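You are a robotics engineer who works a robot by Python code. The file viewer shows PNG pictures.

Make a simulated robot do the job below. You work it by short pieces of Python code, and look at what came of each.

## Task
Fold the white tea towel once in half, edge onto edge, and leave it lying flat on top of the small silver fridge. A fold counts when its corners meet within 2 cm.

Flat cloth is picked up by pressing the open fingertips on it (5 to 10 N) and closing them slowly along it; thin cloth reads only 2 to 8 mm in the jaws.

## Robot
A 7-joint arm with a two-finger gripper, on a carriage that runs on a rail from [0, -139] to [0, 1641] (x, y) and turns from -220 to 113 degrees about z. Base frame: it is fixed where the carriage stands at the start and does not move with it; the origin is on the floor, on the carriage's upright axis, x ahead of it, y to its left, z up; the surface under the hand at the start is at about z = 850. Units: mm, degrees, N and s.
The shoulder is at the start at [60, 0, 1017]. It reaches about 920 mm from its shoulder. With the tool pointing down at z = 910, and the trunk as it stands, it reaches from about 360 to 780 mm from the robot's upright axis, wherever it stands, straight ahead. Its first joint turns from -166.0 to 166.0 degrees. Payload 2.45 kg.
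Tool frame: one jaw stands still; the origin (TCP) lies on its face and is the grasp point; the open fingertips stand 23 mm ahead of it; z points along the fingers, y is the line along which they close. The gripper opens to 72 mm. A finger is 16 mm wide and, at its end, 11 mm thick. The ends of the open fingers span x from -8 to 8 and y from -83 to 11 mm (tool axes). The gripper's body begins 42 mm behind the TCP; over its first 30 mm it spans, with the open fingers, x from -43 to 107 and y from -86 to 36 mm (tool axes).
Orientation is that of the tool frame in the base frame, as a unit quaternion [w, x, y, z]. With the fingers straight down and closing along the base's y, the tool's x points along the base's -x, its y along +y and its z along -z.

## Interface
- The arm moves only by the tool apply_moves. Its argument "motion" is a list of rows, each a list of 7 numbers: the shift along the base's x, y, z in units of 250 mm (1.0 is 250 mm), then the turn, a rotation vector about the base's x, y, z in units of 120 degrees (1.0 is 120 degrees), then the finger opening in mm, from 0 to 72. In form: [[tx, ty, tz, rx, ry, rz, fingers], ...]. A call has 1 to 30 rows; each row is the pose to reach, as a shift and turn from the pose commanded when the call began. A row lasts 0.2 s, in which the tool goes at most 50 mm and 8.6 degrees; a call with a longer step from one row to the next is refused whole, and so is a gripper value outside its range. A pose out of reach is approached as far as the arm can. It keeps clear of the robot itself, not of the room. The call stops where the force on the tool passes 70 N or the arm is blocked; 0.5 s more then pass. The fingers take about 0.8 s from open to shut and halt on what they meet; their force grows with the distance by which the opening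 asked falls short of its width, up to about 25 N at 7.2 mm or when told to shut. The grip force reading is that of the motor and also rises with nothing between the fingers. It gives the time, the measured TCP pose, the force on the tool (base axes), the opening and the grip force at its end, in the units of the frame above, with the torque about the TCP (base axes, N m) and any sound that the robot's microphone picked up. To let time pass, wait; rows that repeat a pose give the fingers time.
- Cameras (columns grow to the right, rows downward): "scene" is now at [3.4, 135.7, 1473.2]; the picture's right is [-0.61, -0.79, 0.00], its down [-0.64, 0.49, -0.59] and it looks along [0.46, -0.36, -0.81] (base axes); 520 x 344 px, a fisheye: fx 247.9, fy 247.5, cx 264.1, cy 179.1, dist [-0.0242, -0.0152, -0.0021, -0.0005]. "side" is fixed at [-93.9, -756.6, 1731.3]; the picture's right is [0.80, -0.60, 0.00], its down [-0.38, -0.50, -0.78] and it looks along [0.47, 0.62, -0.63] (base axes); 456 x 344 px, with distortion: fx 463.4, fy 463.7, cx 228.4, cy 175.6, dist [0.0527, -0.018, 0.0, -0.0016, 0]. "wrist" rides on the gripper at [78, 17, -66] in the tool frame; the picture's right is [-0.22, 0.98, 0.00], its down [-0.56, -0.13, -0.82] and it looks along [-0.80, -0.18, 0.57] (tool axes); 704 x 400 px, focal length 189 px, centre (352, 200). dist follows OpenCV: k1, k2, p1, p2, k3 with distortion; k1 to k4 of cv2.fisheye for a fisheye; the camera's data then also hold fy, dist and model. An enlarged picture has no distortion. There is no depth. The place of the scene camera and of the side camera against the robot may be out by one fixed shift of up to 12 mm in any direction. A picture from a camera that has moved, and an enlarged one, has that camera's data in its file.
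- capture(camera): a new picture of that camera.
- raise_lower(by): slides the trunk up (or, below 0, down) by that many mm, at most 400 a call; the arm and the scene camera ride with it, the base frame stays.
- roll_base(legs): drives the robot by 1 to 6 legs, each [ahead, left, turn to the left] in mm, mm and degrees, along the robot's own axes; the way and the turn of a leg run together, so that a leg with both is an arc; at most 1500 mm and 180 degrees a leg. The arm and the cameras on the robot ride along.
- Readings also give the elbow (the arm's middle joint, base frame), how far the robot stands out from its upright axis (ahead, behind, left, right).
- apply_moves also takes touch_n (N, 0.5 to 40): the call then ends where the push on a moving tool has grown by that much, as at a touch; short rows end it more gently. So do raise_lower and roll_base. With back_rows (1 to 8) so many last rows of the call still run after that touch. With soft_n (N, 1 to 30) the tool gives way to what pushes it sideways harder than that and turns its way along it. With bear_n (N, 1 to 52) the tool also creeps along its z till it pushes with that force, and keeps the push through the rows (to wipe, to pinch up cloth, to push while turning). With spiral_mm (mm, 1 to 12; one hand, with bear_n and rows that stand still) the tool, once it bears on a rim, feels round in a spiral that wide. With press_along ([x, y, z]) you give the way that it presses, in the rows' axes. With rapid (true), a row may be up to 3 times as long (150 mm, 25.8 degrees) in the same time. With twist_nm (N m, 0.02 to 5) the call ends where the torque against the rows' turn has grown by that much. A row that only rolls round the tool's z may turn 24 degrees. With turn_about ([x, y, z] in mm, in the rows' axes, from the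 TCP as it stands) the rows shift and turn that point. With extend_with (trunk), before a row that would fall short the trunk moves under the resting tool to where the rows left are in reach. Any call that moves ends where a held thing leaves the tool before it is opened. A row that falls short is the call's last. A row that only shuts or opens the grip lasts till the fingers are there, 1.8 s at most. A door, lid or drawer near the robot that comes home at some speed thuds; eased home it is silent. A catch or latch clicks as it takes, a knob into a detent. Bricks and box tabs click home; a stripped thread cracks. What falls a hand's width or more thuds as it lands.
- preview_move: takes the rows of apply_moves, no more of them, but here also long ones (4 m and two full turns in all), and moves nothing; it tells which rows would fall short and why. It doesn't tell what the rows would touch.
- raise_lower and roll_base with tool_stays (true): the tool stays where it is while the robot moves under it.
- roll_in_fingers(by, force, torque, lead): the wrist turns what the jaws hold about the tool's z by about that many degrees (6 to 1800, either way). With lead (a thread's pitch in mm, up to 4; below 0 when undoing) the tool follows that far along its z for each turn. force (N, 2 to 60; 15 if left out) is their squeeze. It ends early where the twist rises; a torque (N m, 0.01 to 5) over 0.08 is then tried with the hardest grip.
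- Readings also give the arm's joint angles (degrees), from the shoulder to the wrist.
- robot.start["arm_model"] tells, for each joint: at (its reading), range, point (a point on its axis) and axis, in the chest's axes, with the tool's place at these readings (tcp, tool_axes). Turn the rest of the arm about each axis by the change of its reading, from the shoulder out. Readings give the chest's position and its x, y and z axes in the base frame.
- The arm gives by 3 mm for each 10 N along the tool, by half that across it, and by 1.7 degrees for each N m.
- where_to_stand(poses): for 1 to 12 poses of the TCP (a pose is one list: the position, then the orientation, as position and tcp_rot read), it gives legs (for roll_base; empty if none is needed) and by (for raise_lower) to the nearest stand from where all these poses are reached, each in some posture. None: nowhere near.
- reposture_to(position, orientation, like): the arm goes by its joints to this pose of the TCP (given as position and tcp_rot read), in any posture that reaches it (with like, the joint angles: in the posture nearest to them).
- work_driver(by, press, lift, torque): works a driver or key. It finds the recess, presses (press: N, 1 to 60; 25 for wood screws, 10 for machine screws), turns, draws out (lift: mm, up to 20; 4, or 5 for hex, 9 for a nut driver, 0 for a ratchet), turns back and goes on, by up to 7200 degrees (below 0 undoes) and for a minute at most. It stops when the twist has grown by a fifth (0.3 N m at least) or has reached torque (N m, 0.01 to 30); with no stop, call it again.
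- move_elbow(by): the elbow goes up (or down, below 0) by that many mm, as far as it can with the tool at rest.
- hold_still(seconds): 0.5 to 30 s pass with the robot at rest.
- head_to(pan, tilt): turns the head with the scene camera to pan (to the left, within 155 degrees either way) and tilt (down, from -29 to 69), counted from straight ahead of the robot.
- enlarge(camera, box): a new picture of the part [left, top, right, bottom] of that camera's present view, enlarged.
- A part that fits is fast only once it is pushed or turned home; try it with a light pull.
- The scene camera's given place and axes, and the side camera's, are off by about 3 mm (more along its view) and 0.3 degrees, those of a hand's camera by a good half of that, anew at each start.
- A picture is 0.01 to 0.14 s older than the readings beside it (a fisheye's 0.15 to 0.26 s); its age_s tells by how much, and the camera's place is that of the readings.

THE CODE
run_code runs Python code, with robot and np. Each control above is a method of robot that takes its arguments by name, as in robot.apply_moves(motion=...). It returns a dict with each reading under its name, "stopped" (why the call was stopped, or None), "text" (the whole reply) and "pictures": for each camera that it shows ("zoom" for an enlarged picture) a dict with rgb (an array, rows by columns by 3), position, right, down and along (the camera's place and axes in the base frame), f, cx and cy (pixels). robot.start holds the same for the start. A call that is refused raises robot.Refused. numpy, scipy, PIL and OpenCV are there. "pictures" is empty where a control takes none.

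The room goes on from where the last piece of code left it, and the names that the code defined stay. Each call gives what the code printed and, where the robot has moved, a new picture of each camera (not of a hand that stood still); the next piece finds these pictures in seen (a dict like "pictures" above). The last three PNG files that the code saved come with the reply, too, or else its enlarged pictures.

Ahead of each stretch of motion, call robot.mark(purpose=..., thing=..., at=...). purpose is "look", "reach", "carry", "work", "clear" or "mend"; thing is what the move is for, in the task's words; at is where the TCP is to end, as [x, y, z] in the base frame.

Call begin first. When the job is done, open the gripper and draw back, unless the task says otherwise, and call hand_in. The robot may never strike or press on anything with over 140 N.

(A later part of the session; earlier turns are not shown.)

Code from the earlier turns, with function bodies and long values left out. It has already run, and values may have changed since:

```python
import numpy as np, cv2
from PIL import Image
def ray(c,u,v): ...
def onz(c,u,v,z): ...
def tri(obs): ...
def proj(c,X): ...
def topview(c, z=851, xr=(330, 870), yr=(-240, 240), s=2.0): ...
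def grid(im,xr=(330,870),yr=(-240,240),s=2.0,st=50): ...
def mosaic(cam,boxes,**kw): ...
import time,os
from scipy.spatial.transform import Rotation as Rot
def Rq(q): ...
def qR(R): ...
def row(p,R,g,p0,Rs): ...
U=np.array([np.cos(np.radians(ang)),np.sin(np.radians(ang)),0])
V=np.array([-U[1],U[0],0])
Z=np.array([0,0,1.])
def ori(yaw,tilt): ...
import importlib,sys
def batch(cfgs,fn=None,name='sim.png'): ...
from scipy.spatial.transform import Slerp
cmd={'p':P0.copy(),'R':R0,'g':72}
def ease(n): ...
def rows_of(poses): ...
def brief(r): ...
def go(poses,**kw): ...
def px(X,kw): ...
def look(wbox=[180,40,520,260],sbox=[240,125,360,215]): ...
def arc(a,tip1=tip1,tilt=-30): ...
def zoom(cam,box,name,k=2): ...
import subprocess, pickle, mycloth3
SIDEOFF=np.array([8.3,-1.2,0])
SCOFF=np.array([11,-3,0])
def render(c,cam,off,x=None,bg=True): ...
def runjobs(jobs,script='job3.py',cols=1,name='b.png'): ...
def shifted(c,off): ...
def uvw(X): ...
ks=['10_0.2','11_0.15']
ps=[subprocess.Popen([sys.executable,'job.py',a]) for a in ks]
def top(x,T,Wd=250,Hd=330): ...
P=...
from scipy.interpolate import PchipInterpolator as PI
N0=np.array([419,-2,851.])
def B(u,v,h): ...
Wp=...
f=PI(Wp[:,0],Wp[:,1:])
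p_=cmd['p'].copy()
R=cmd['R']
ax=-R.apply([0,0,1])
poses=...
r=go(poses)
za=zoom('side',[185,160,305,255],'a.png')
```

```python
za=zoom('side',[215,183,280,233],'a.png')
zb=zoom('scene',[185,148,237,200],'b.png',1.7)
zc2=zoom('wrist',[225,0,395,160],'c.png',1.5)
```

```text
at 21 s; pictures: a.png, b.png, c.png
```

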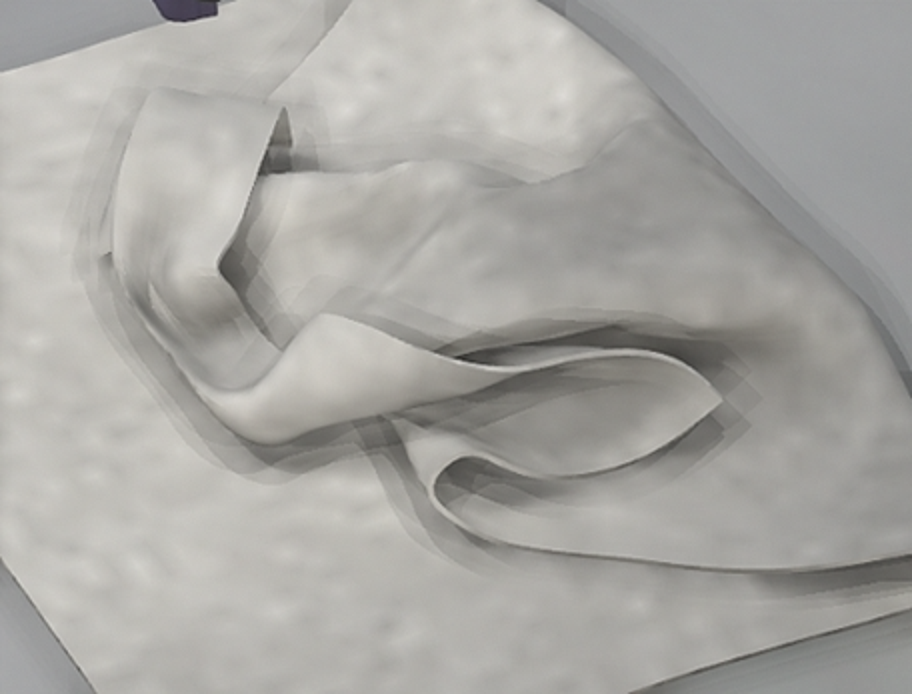

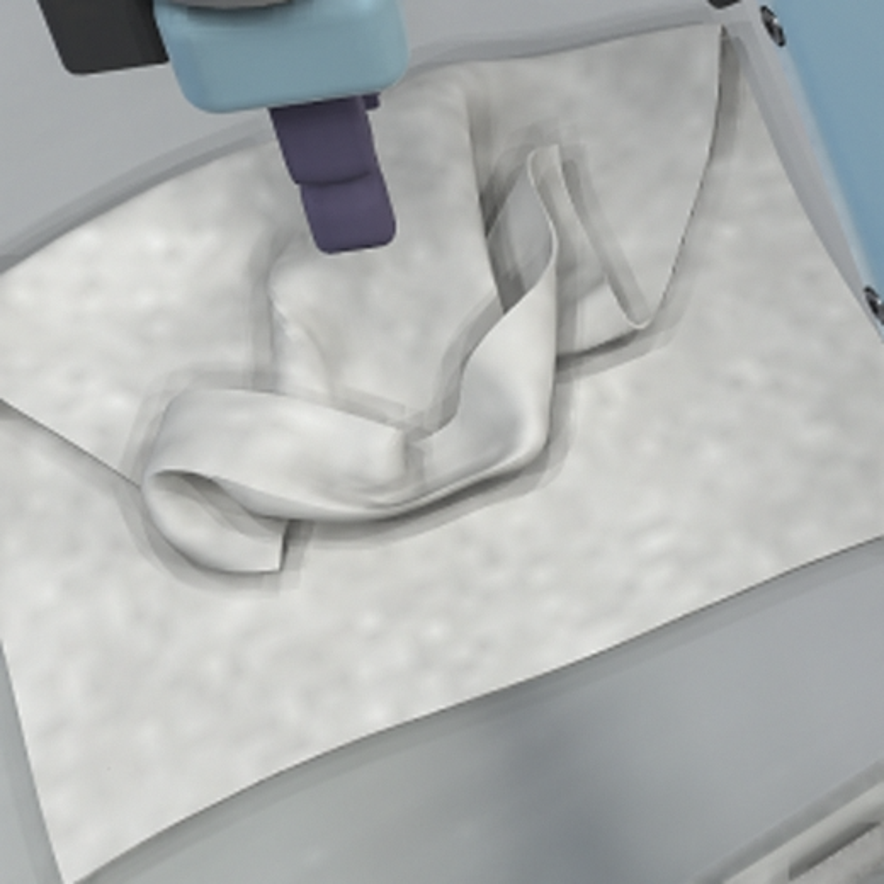

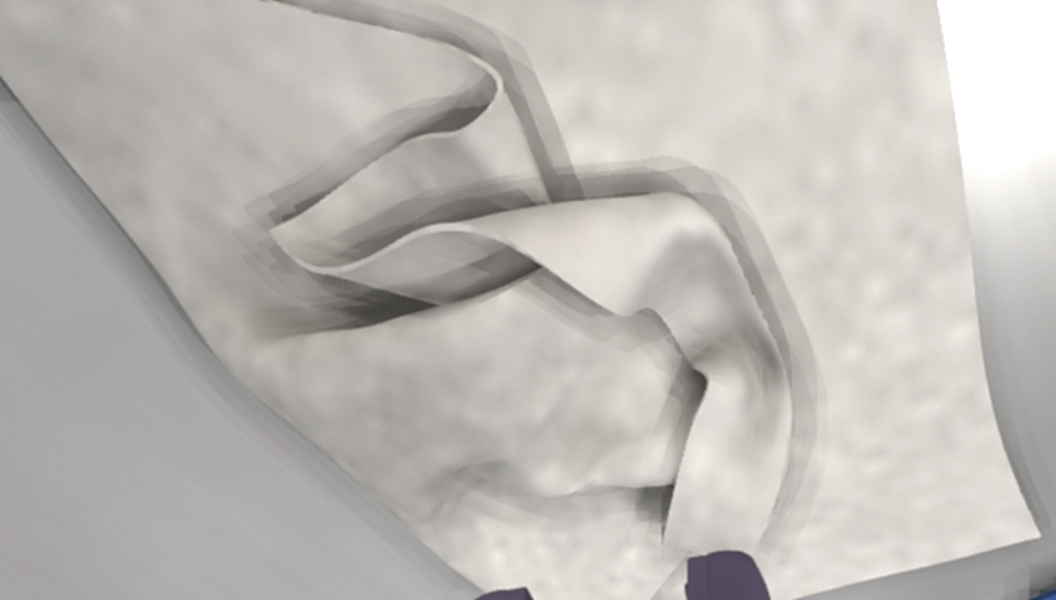

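```python
sa=shifted(za,SIDEOFF);sb=shifted(zb,SCOFF);sw=zc2
def T3(n,a=None,b=None,w=None):
    o=[]
    if a:o.append((sa,a[0]/2,a[1]/2))
    if b:o.append((sb,b[0]/1.7,b[1]/1.7))
    if w:o.append((sw,w[0]/1.5,w[1]/1.5))
    X,e=tri(o);print(n,X,'uvh',uvw(X),[float(v) for v in e]);return X
T3('Rcorner',(722,402),(557,146),(272,230))
T3('Rcorner aw',(722,402),None,(272,230))
T3('Rcorner ab',(722,402),(557,146))
T3('R e1',(660,353),(530,160),(325,270))
T3('R e2',(510,369),(555,245),(445,228))
T3('peak',(325,315),(458,410),(650,310))
T3('kink',(218,268),(405,432),(706,377))
T3('L curl',(285,108),(190,393),(663,545))
T3('L curl front',(152,90),(152,472))
T3('L tip',(100,255),(280,570))
T3('R loop',(433,490),(640,328),(500,80))
T3('R side mid',(560,478),(600,250),(400,145))
T3('R side 2',(650,450),(575,200),(335,190))
print(proj(sb,np.array(r['position'])+Rq(r['tcp_rot']).apply([0,7,23]))*1.7)
```

```text
Rcorner [551.7 -85.1 860.5] uvh [145.5 -57.8   9.5] [0.9, 2.1, 1.9]
Rcorner aw [554.2 -83.5 858.3] uvh [147.7 -55.8   7.3] [0.1, 0.1]
Rcorner ab [550.8 -86.3 861.2] uvh [144.9 -59.2  10.2] [1.1, 1.1]
R e1 [544.  -74.1 869.5] uvh [136.  -48.3  18.5] [1.4, 2.2, 2.2]
R e2 [513.8 -63.2 873.6] uvh [104.3 -43.1  22.6] [2.2, 2.5, 2.5]
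peak [495.2 -23.  864.8] uvh [78.8 -6.9 13.8] [6.7, 4.8, 3.1]
kink [486.6  -6.9 874.9] uvh [67.3  7.4 23.9] [1.1, 2.9, 2.4]
L curl [527.9  26.  873.4] uvh [102.1  47.2  22.4] [1.7, 2.6, 2.7]
L curl front [508.6  43.3 875.4] uvh [79.9 60.7 24.4] [0.6, 0.6]
L tip [484.8  29.7 852.4] uvh [59.  43.   1.4] [1.0, 1.0]
R loop [490.4 -70.2 860.1] uvh [ 82.6 -54.2   9.1] [1.5, 2.7, 2.1]
R side mid [518.2 -76.8 854.9] uvh [111.1 -55.7   3.9] [1.0, 1.9, 2.5]
R side 2 [537.5 -81.  853.9] uvh [130.8 -56.4   2.9] [0.7, 1.8, 2.3]
[357.2 223.6]
at 21 s; pictures: none, as the robot has not moved
```

```python
def uvview(c,h=0,ur=(-40,230),vr=(-160,160),s=3.):
    Hh=int((ur[1]-ur[0])*s);Wd=int((vr[1]-vr[0])*s)
    uu=ur[1]-(np.arange(Hh)+.5)/s; vv=vr[1]-(np.arange(Wd)+.5)/s
    UU,VV=np.meshgrid(uu,vv,indexing='ij')
    R=N0+UU[...,None]*U+VV[...,None]*V+Z*h-c['position']
    zz=R@c['along']
    u=c['cx']+c['f']*(R@c['right'])/zz; v=c['cy']+c.get('fy',c['f'])*(R@c['down'])/zz
    u[zz<=0]=-1
    return cv2.remap(np.ascontiguousarray(c['rgb']),u.astype('f4'),v.astype('f4'),cv2.INTER_CUBIC)
def uvshow(c,name,h=0,ur=(-40,230),vr=(-160,160),s=3.,st=20):
    im=grid(uvview(c,h,ur,vr,s),xr=ur,yr=vr,s=s,st=st);Image.fromarray(im).save(name);return im
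s1=shifted(robot.enlarge(camera='side',box=[185,165,300,252])['pictures']['zoom'],SIDEOFF)
s2=shifted(robot.enlarge(camera='scene',box=[165,125,260,220])['pictures']['zoom'],SCOFF)
uvshow(s1,'v1.png',h=3);uvshow(s2,'v2.png',h=3);uvshow(seen['wrist'],'v3.png',h=3);
# plateau edge: intersect scene rays with the plane through the wrist picture's line
def plane(c,p1,p2):
    o,d1=ray(c,*p1);_,d2=ray(c,*p2);n=np.cross(d1,d2);return o,n/np.linalg.norm(n)
o,n=plane(sw,(270/1.5,340/1.5),(440/1.5,305/1.5))
for q in [(470,130),(485,220),(500,305)]:
    p_,d=ray(sb,q[0]/1.7,q[1]/1.7);print(uvw(p_+d*((o-p_)@n)/(d@n)))
```

```text
[144.4 -39.4  25. ]
[110.4 -31.7  30.3]
[ 79.6 -24.9  35.7]
at 21 s; pictures: v1.png, v2.png, v3.png
```

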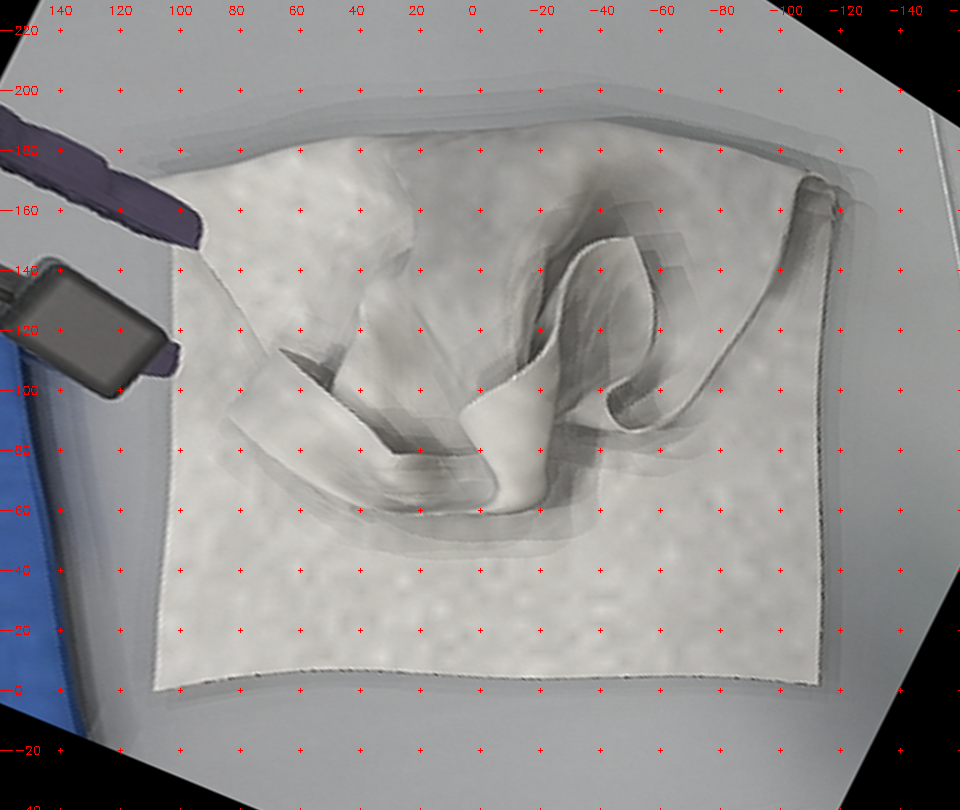

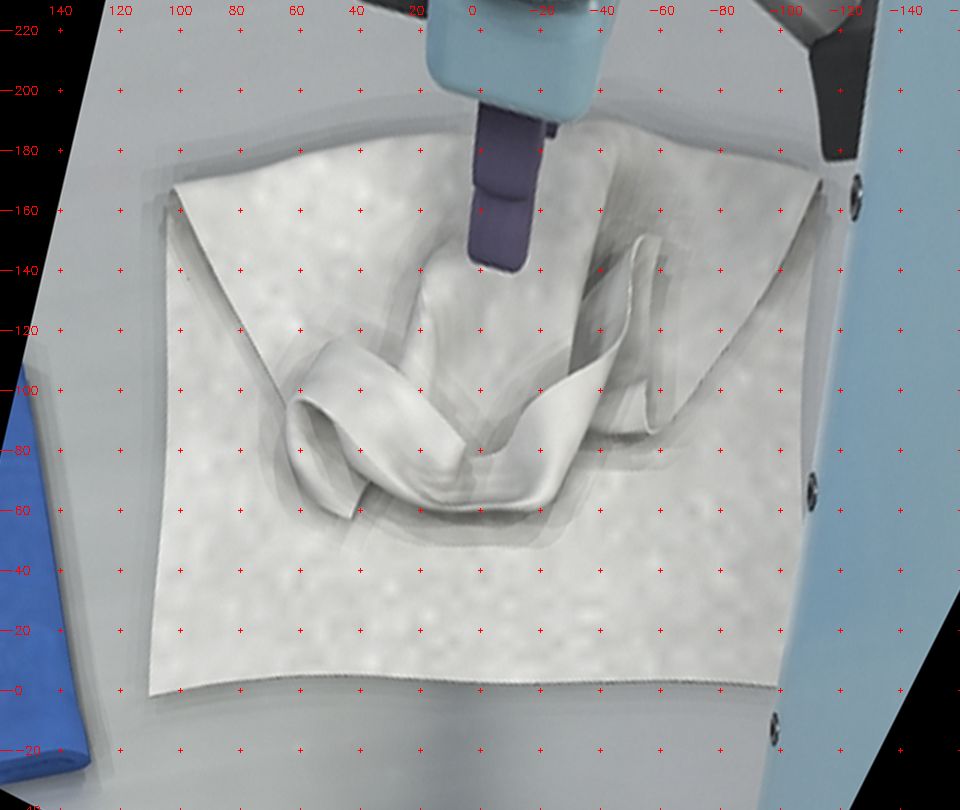

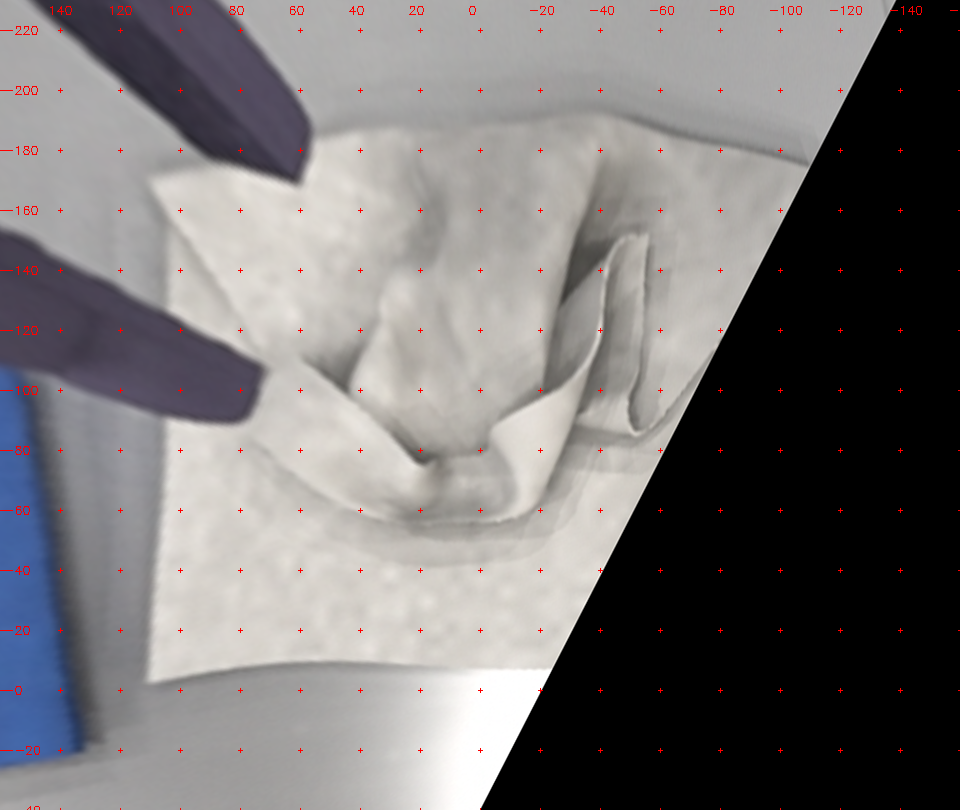

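```python
def cp(sg,kind):
    j=20 if sg<0 else 0   # sg=-1 right (v<0)
    if kind=='low': w=[[.7,95,sg*95,35,0],[1.3,30,sg*112,25,0],[1.8,-3,sg*112,7,0]]
    if kind=='out': w=[[.8,110,sg*130,60,0],[1.4,40,sg*140,45,0],[2.1,-3,sg*112,7,0]]
    if kind=='high': w=[[.9,150,sg*111,160,0],[1.5,70,sg*111,135,0],[2.0,10,sg*111,60,0],[2.4,-3,sg*111,7,0]]
    return [('grab',0,j),('path',w,2),('free',.3)]
runjobs([(f'c_{k}_{b}','r_'+b,cp(-1,k)+cp(1,k)) for k in ['low','out','high'] for b in ['low_10_0.2','arc_10_0.2']],script='job4.py',cols=1,name='u3.png')
```

```text
129.76879906654358
c_low_low_10_0.2 [[-2.0, 18.0, 3.0], [-5.0, -10.0, 3.0]]
c_low_arc_10_0.2 [[-2.0, 3.0, 3.0], [-2.0, -17.0, 3.0]]
c_out_low_10_0.2 [[-16.0, -4.0, 3.0], [-141.0, -85.0, 6.0]]
c_out_arc_10_0.2 [[-15.0, -4.0, 3.0], [-23.0, -4.0, 3.0]]
c_high_low_10_0.2 [[-1.0, 8.0, 14.0], [-26.0, -115.0, 3.0]]
c_high_arc_10_0.2 [[-4.0, 7.0, 12.0], [-57.0, -161.0, 3.0]]
at 21 s; pictures: u3.png
```

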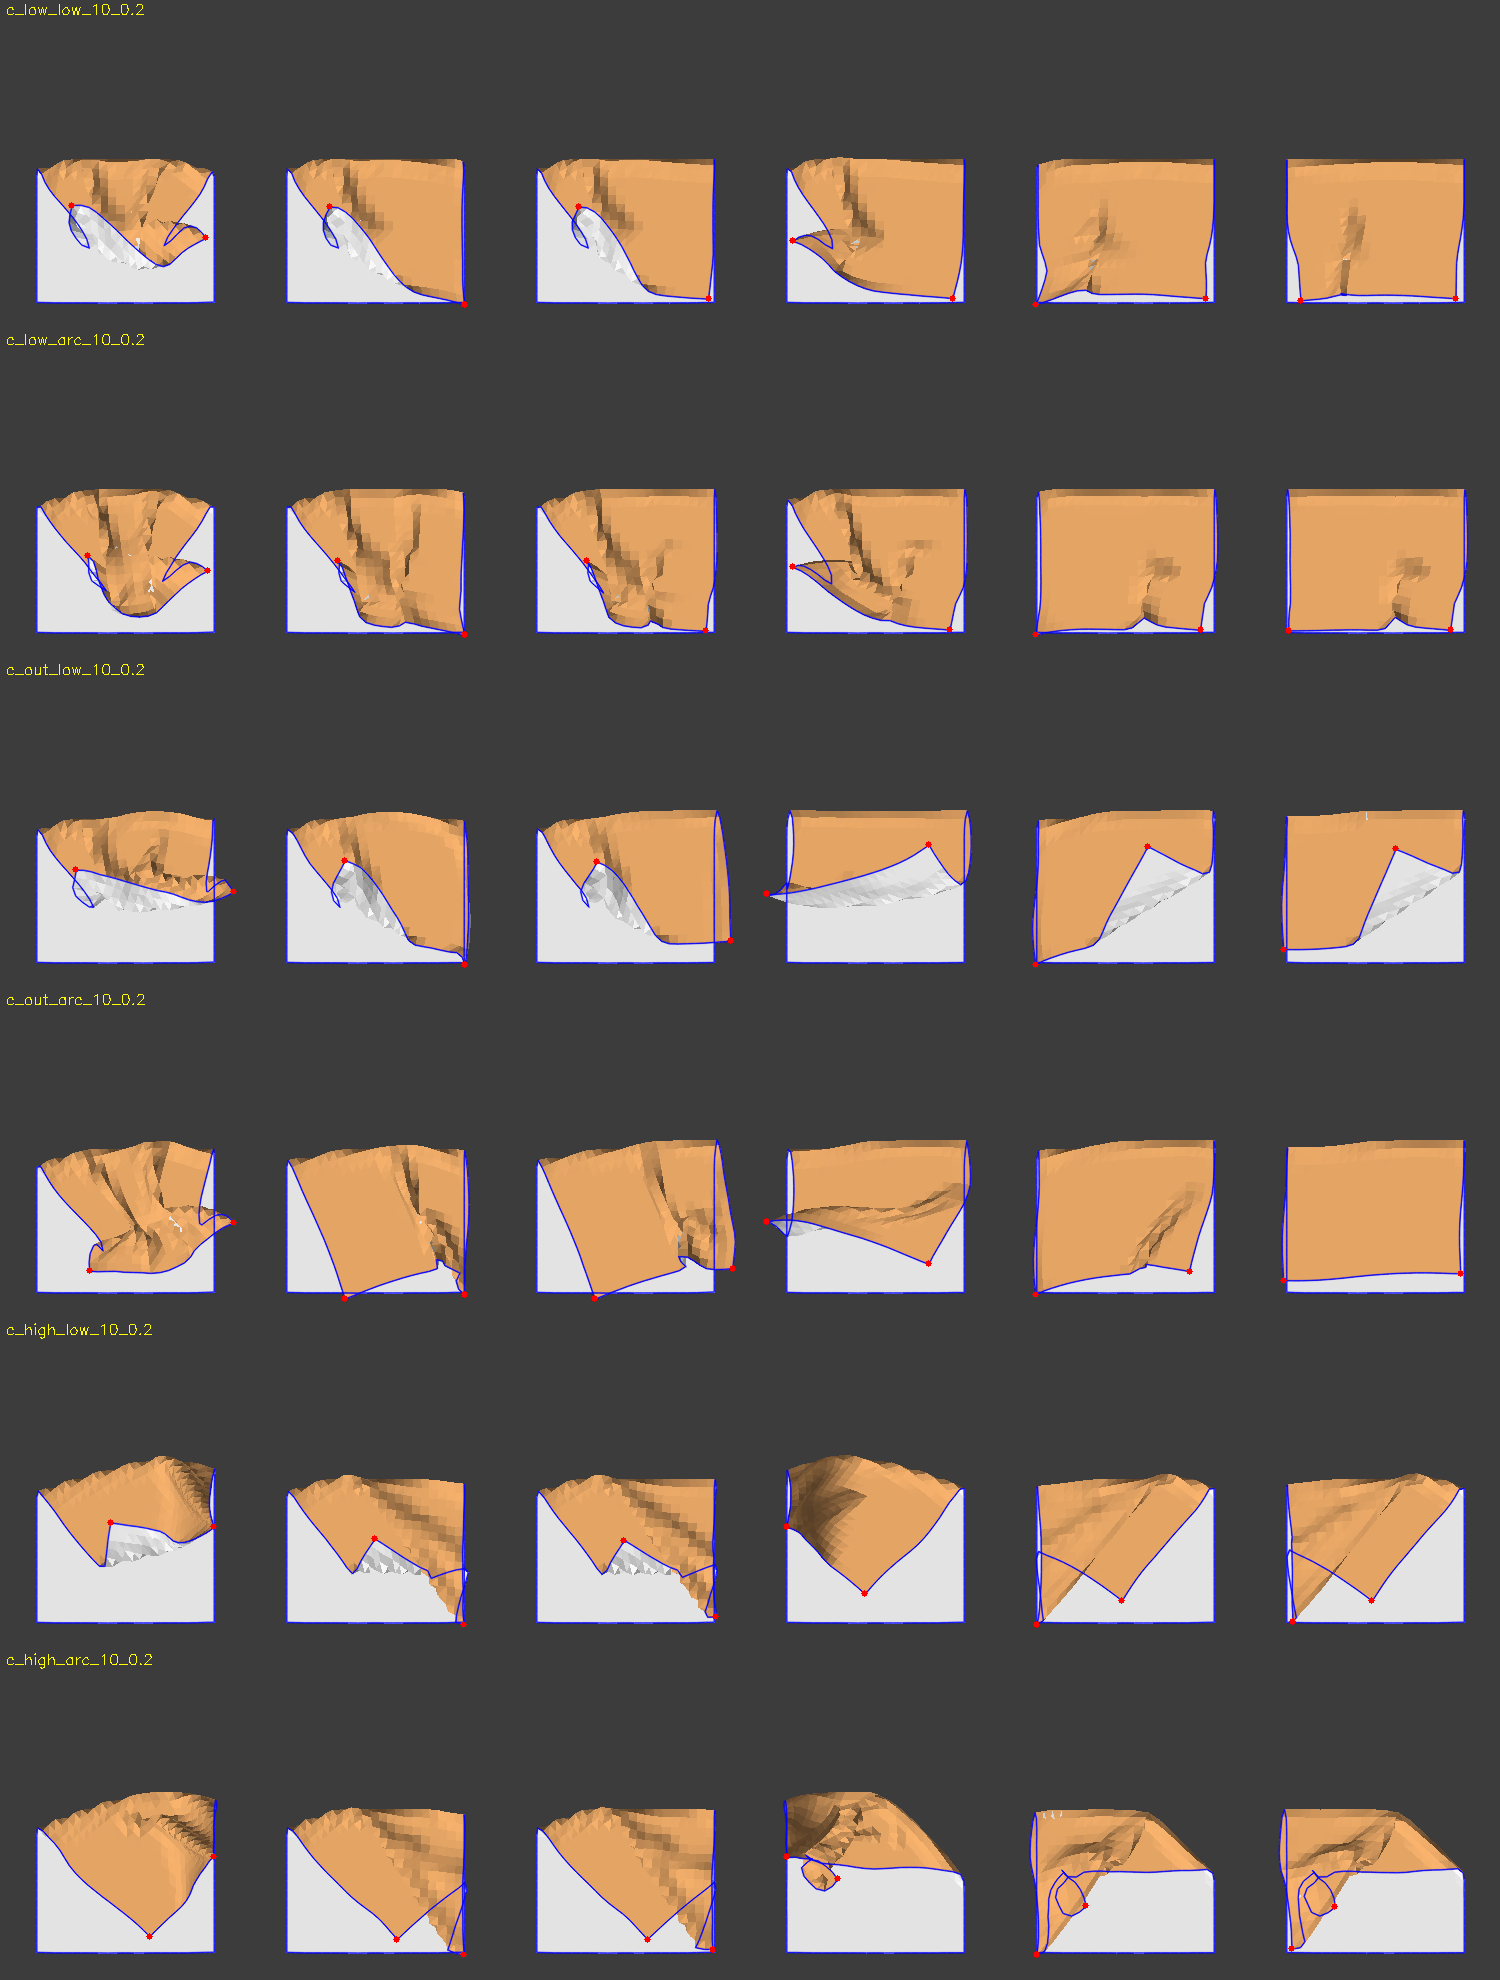

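```python
def tipnow(r): return np.array(r['position'])+Rq(r['tcp_rot']).apply([0,0,23])
def glide(p1,R1,g1,n,zpow=1.,lin=.6):
    p0=cmd['p'].copy();sl=Slerp([0,1],Rot.concatenate([cmd['R'],R1]));g0=cmd['g'];out=[]
    for q in np.arange(1,n+1)/n:
        q=lin*q+(1-lin)*(q*q*(3-2*q));q=min(q,1.)
        p=p0+(p1-p0)*q;p[2]=p0[2]+(p1[2]-p0[2])*q**zpow
        out.append((p,sl(q),g1))
    return out
Rc=ori(-15,0)
poses=glide(B(137,-44.5,32)+Z*23,Rc,24,13,zpow=2)
print(robot.preview_move(motion=rows_of(poses))['text'])
robot.mark(purpose='reach',thing='right corner of the white tea towel',at=[float(v) for v in B(137,-44.5,6.5)+Z*23])
r=go(poses)
print(uvw(tipnow(r)))
def foot(im,c,r,dh,k,g=None,col=(0,255,0)):
    p=np.array(r['position'])-Z*dh;Rm=Rq(r['tcp_rot']);g=r['grip_width'] if g is None else g
    for y0,y1 in [(0,11),(-g-11,-g)]:
        pts=[(proj(c,p+Rm.apply([a,b,23]))*k).astype(int) for a,b in [(-8,y0),(8,y0),(8,y1),(-8,y1)]]
        cv2.polylines(im,[np.array(pts)],True,col,1)
def zoomf(cam,box,name,k,r,dhs):
    z=robot.enlarge(camera=cam,box=box)['pictures']['zoom'];z=shifted(z,{'side':SIDEOFF,'scene':SCOFF,'wrist':0}[cam])
    im=cv2.resize(z['rgb'],None,fx=k,fy=k,interpolation=cv2.INTER_CUBIC)
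    for dh,col in zip(dhs,[(0,255,0),(255,0,0),(0,0,255)]): foot(im,z,r,dh,k,col=col)
    Image.fromarray(im).save(name);return z
sw=zoomf('wrist',[240,40,460,220],'c.png',1.5,r,[0,14,25])
sa=zoomf('side',[215,175,290,233],'a.png',2,r,[0,14,25])
```

```text
every row is in reach
t: 24.0
position: [547.4, -71.5, 901.9]
tcp_rot: [-0.001, 0.218, 0.976, 0.001]
wrist_force: [-0.6, -0.8, 0.0]
wrist_torque: [0.0, 0.03, -0.01]
grip_width: 23.7
grip_force: 0.0
joint angles: [-5.1, 37.3, -18.6, 107.8, 7.1, 44.0, -11.0]
elbow: [333.9, 10.9, 1317.3]
joints allow a turn about the tool's z of: [290.0, -210.0]
trunk travel left (down, up): [-500.0, 90.0]
robot x, y, heading: [-2.1, 0.4, -0.2]
stands out: [610.0, 228.0, 1851.0, 349.0]
chest position: [-0.3, 0.6, 1016.4]
chest axes: [[1.0, 0.0, 0.0001], [0.0, 1.0, 0.0001], [-0.0001, -0.0001, 1.0]]
head pan, tilt: [-37.7, 54.0]
[138.8 -45.1  27.9]
at 24 s; pictures: scene, wrist, side, c.png, a.png
```

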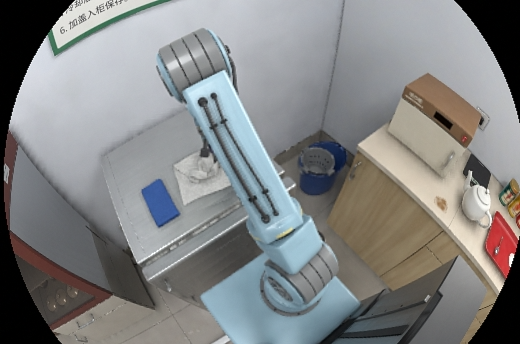

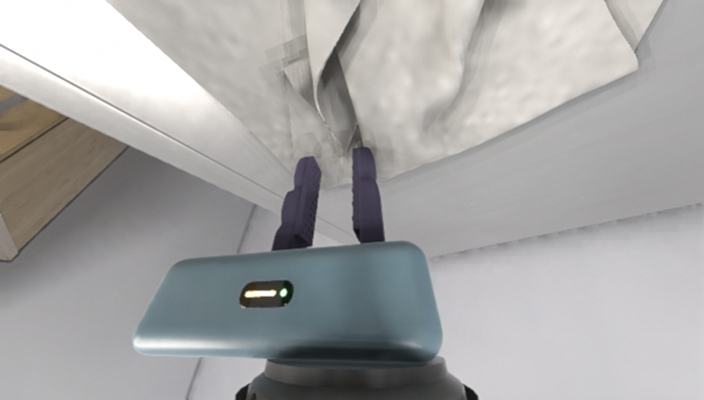

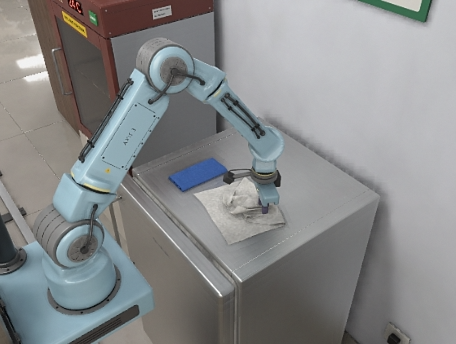

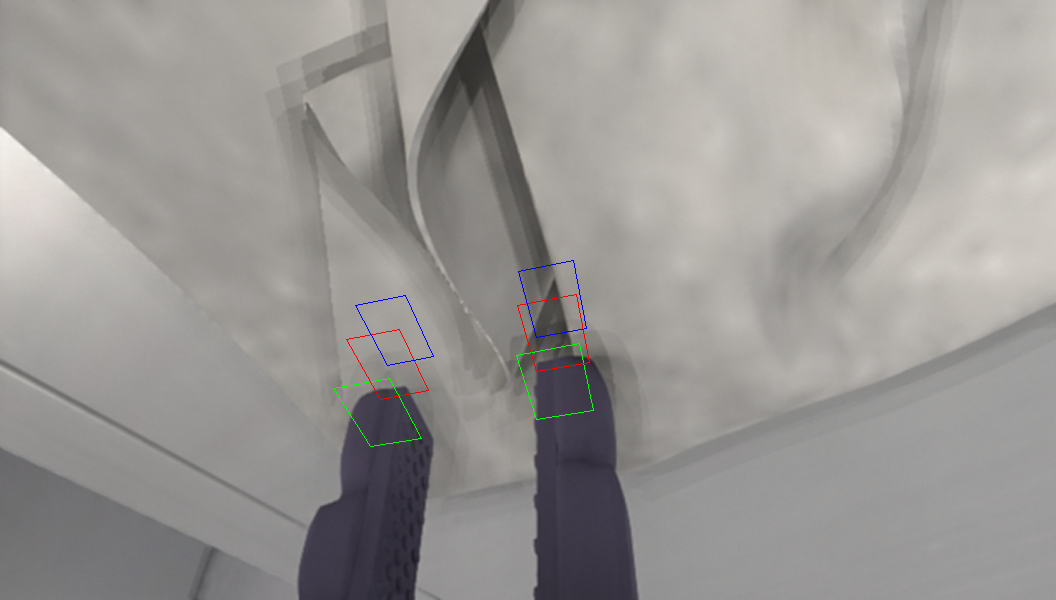

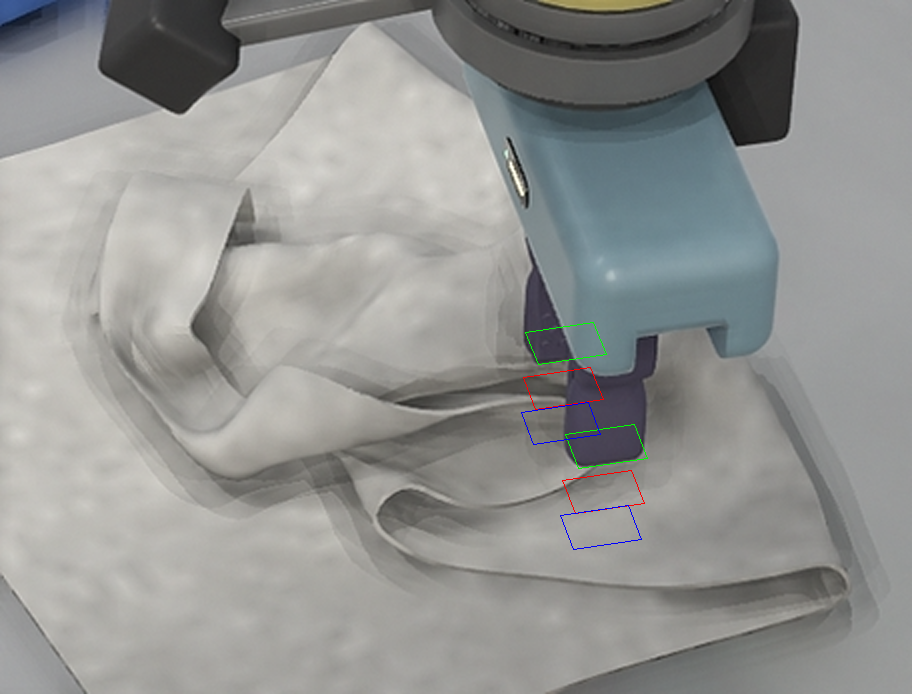

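```python
cmd['p']=np.array(r['position'],float)
b=cmd['p'].copy();e=b-U*2-Z*21.3
poses=[(b+(e-b)*q,Rc,24) for q in [.3,.65,.9,1]]+[(e,Rc,g) for g in [18,12,6,0,0]]
r=go(poses)
print(uvw(tipnow(r)))
sw=zoomf('wrist',[240,40,460,220],'c.png',1.5,r,[])
sa=zoomf('side',[215,175,290,233],'a.png',2,r,[])
```

```text
t: 26.3
position: [544.3, -72.5, 881.7]
tcp_rot: [0.0, 0.221, 0.975, 0.001]
wrist_force: [0.0, 0.9, -0.6]
mean force: [-0.08, -0.16, 0.38]
wrist_torque: [-0.02, -0.01, -0.01]
grip_width: 1.3
grip_force: 24.7
joint angles: [-4.2, 39.4, -17.6, 108.6, 9.2, 40.7, -10.9]
elbow: [344.4, 6.7, 1307.8]
joints allow a turn about the tool's z of: [290.0, -220.0]
trunk travel left (down, up): [-500.0, 90.0]
robot x, y, heading: [-2.1, 0.4, -0.2]
stands out: [608.0, 228.0, 1851.0, 349.0]
chest position: [-0.2, 0.7, 1016.4]
chest axes: [[1.0, 0.0, 0.0], [0.0, 1.0, 0.0], [0.0, 0.0, 1.0]]
head pan, tilt: [-37.7, 54.0]
[136.  -46.7   7.7]
at 26 s; pictures: scene, wrist, side, c.png, a.png
```

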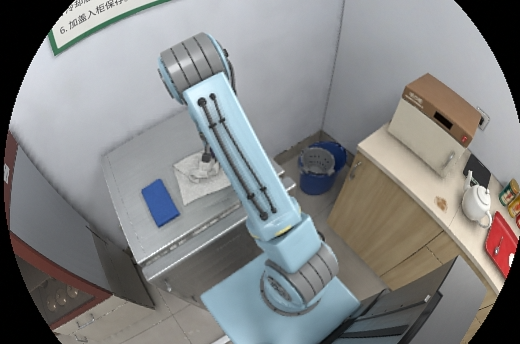

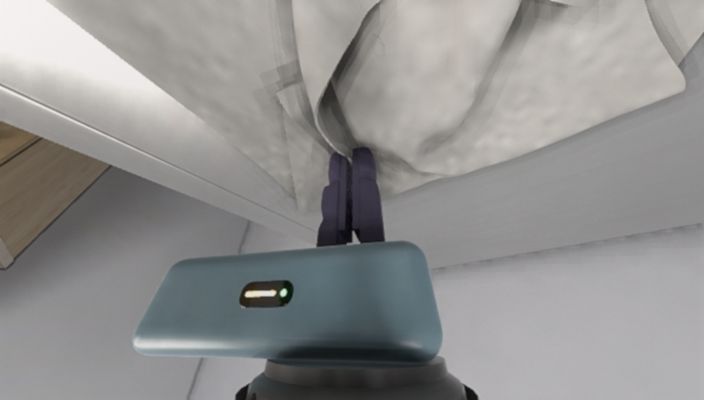

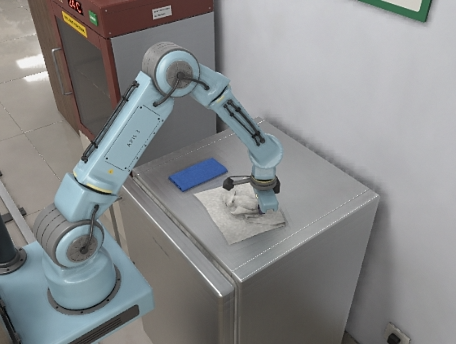

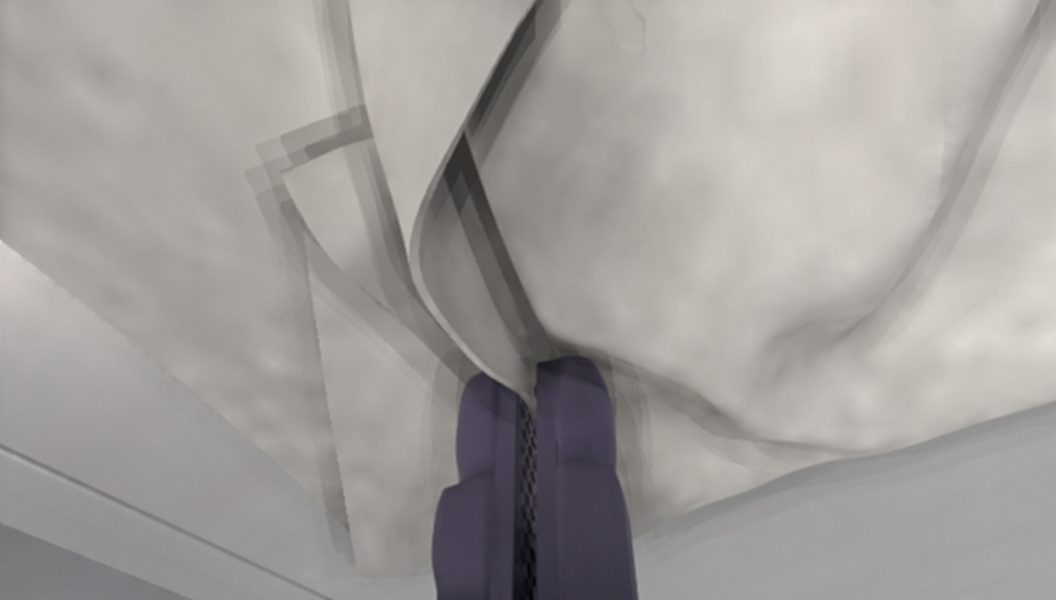

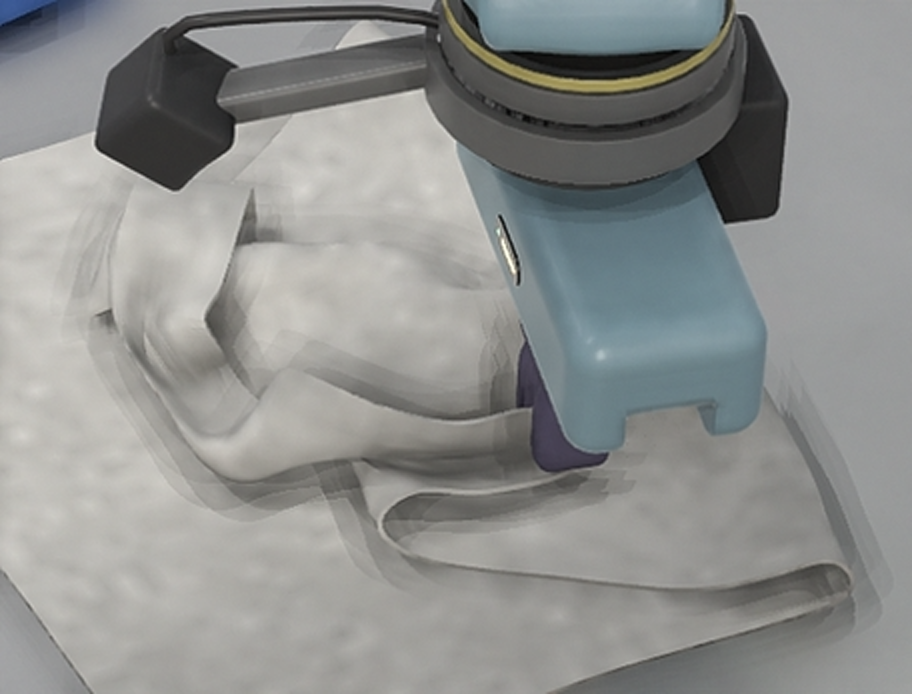

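```python
cmd['p']=np.array(r['position'],float)
def path(Wp,g=0,dt=.2):
    Wp=np.array(Wp,float);f=PI(Wp[:,0],Wp[:,1:]);out=[]
    for t_ in np.arange(1,int(round(Wp[-1,0]/dt))+1)*dt:
        u,v,h,yw,tl=f(min(t_,Wp[-1,0]));R=ori(yw,tl);out.append((B(u,v,h)-R.apply([0,0,23]),R,g))
    return out
poses=path([[0,136,-46.7,7.7,-15,0],[.4,131,-55,22,-22,0],[1.0,104,-88,33,-43,0],[1.6,62,-109,29,-66,0],[2.2,24,-110,18,-85,0],[2.6,14,-107,13,-90,0]])
print(robot.preview_move(motion=rows_of(poses))['text'])
robot.mark(purpose='work',thing='right corner of the white tea towel',at=[float(v) for v in B(8,-105,7)+Z*23])
r=go(poses)
print(uvw(tipnow(r)))
sw=zoomf('wrist',[130,0,570,250],'c.png',1.5,r,[])
sa=zoomf('side',[185,160,305,260],'a.png',2,r,[])
sb=zoomf('scene',[165,125,260,220],'b.png',1.7,r,[])
```

```text
every row is in reach
t: 29.3
position: [414.7, -108.6, 886.5]
tcp_rot: [0.0, 0.767, 0.642, 0.002]
wrist_force: [-0.7, -0.3, -0.7]
wrist_torque: [0.0, 0.02, 0.03]
grip_width: 1.3
grip_force: 25.5
joint angles: [-12.5, 32.6, -36.9, 132.3, 36.7, 31.9, 31.0]
elbow: [302.9, 29.9, 1342.8]
joints allow a turn about the tool's z of: [240.0, -300.0]
trunk travel left (down, up): [-500.0, 90.0]
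robot x, y, heading: [-2.1, 0.4, -0.2]
stands out: [473.0, 228.0, 1851.0, 349.0]
chest position: [-0.3, 0.7, 1016.0]
chest axes: [[1.0, 0.0, 0.0001], [0.0, 1.0, 0.0], [-0.0001, 0.0, 1.0]]
head pan, tilt: [-37.7, 54.0]
[  15.1 -105.6   12.5]
at 29 s; pictures: scene, wrist, side, c.png, a.png, b.png
```

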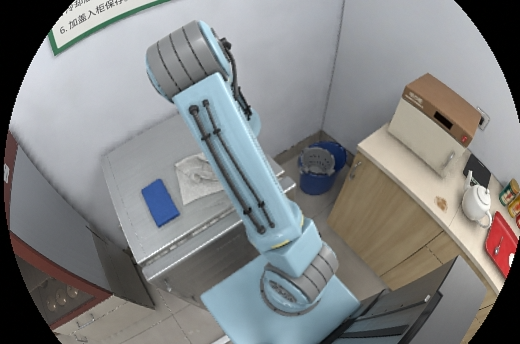

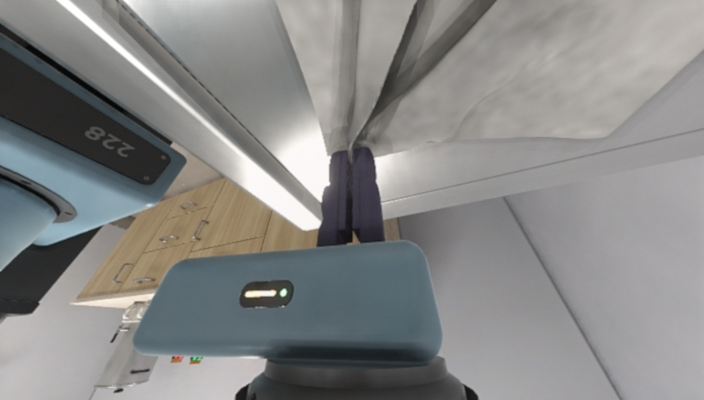

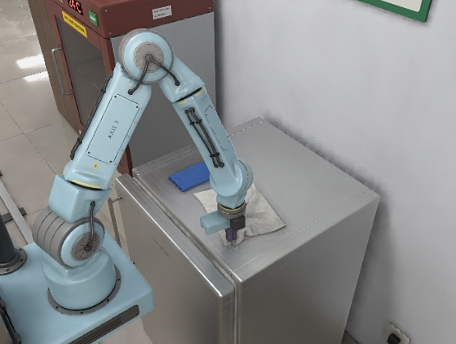

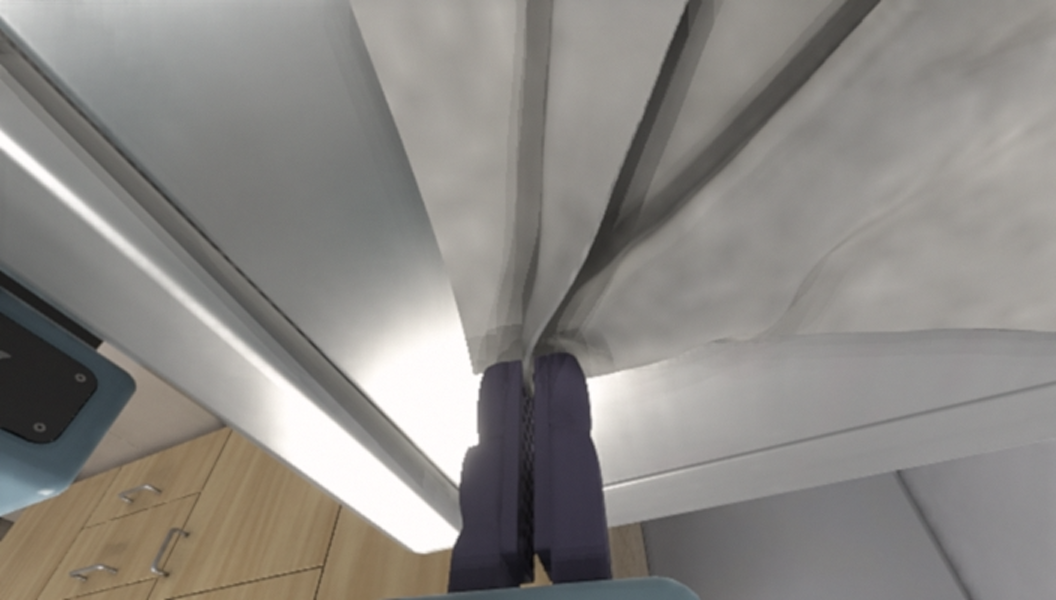

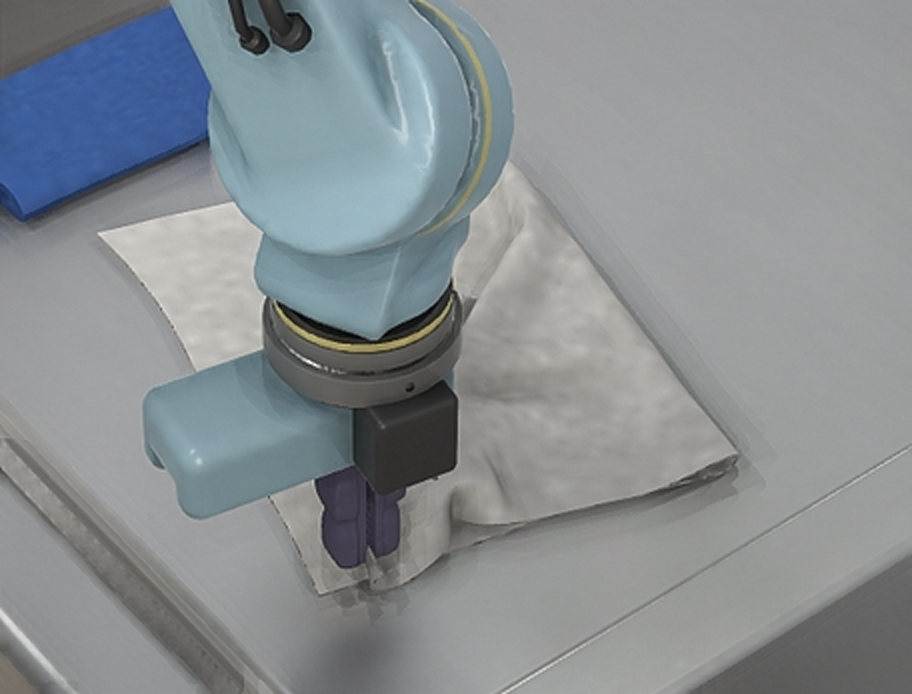

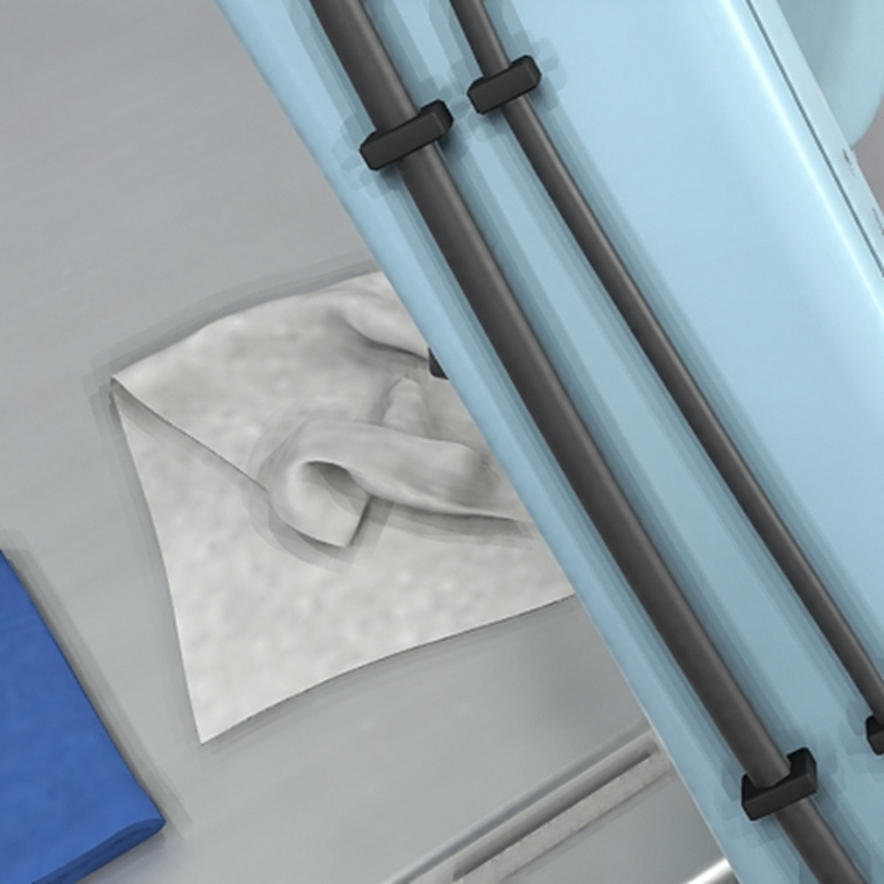

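```python
sa=zoomf('side',[215,212,275,257],'a.png',2,r,[0])
sw=zoomf('wrist',[270,60,450,200],'c.png',1.5,r,[])
s1=shifted(robot.enlarge(camera='side',box=[185,165,300,252])['pictures']['zoom'],SIDEOFF)
uvshow(s1,'v1.png',h=3);
```

```text
at 29 s; pictures: a.png, c.png, v1.png
```

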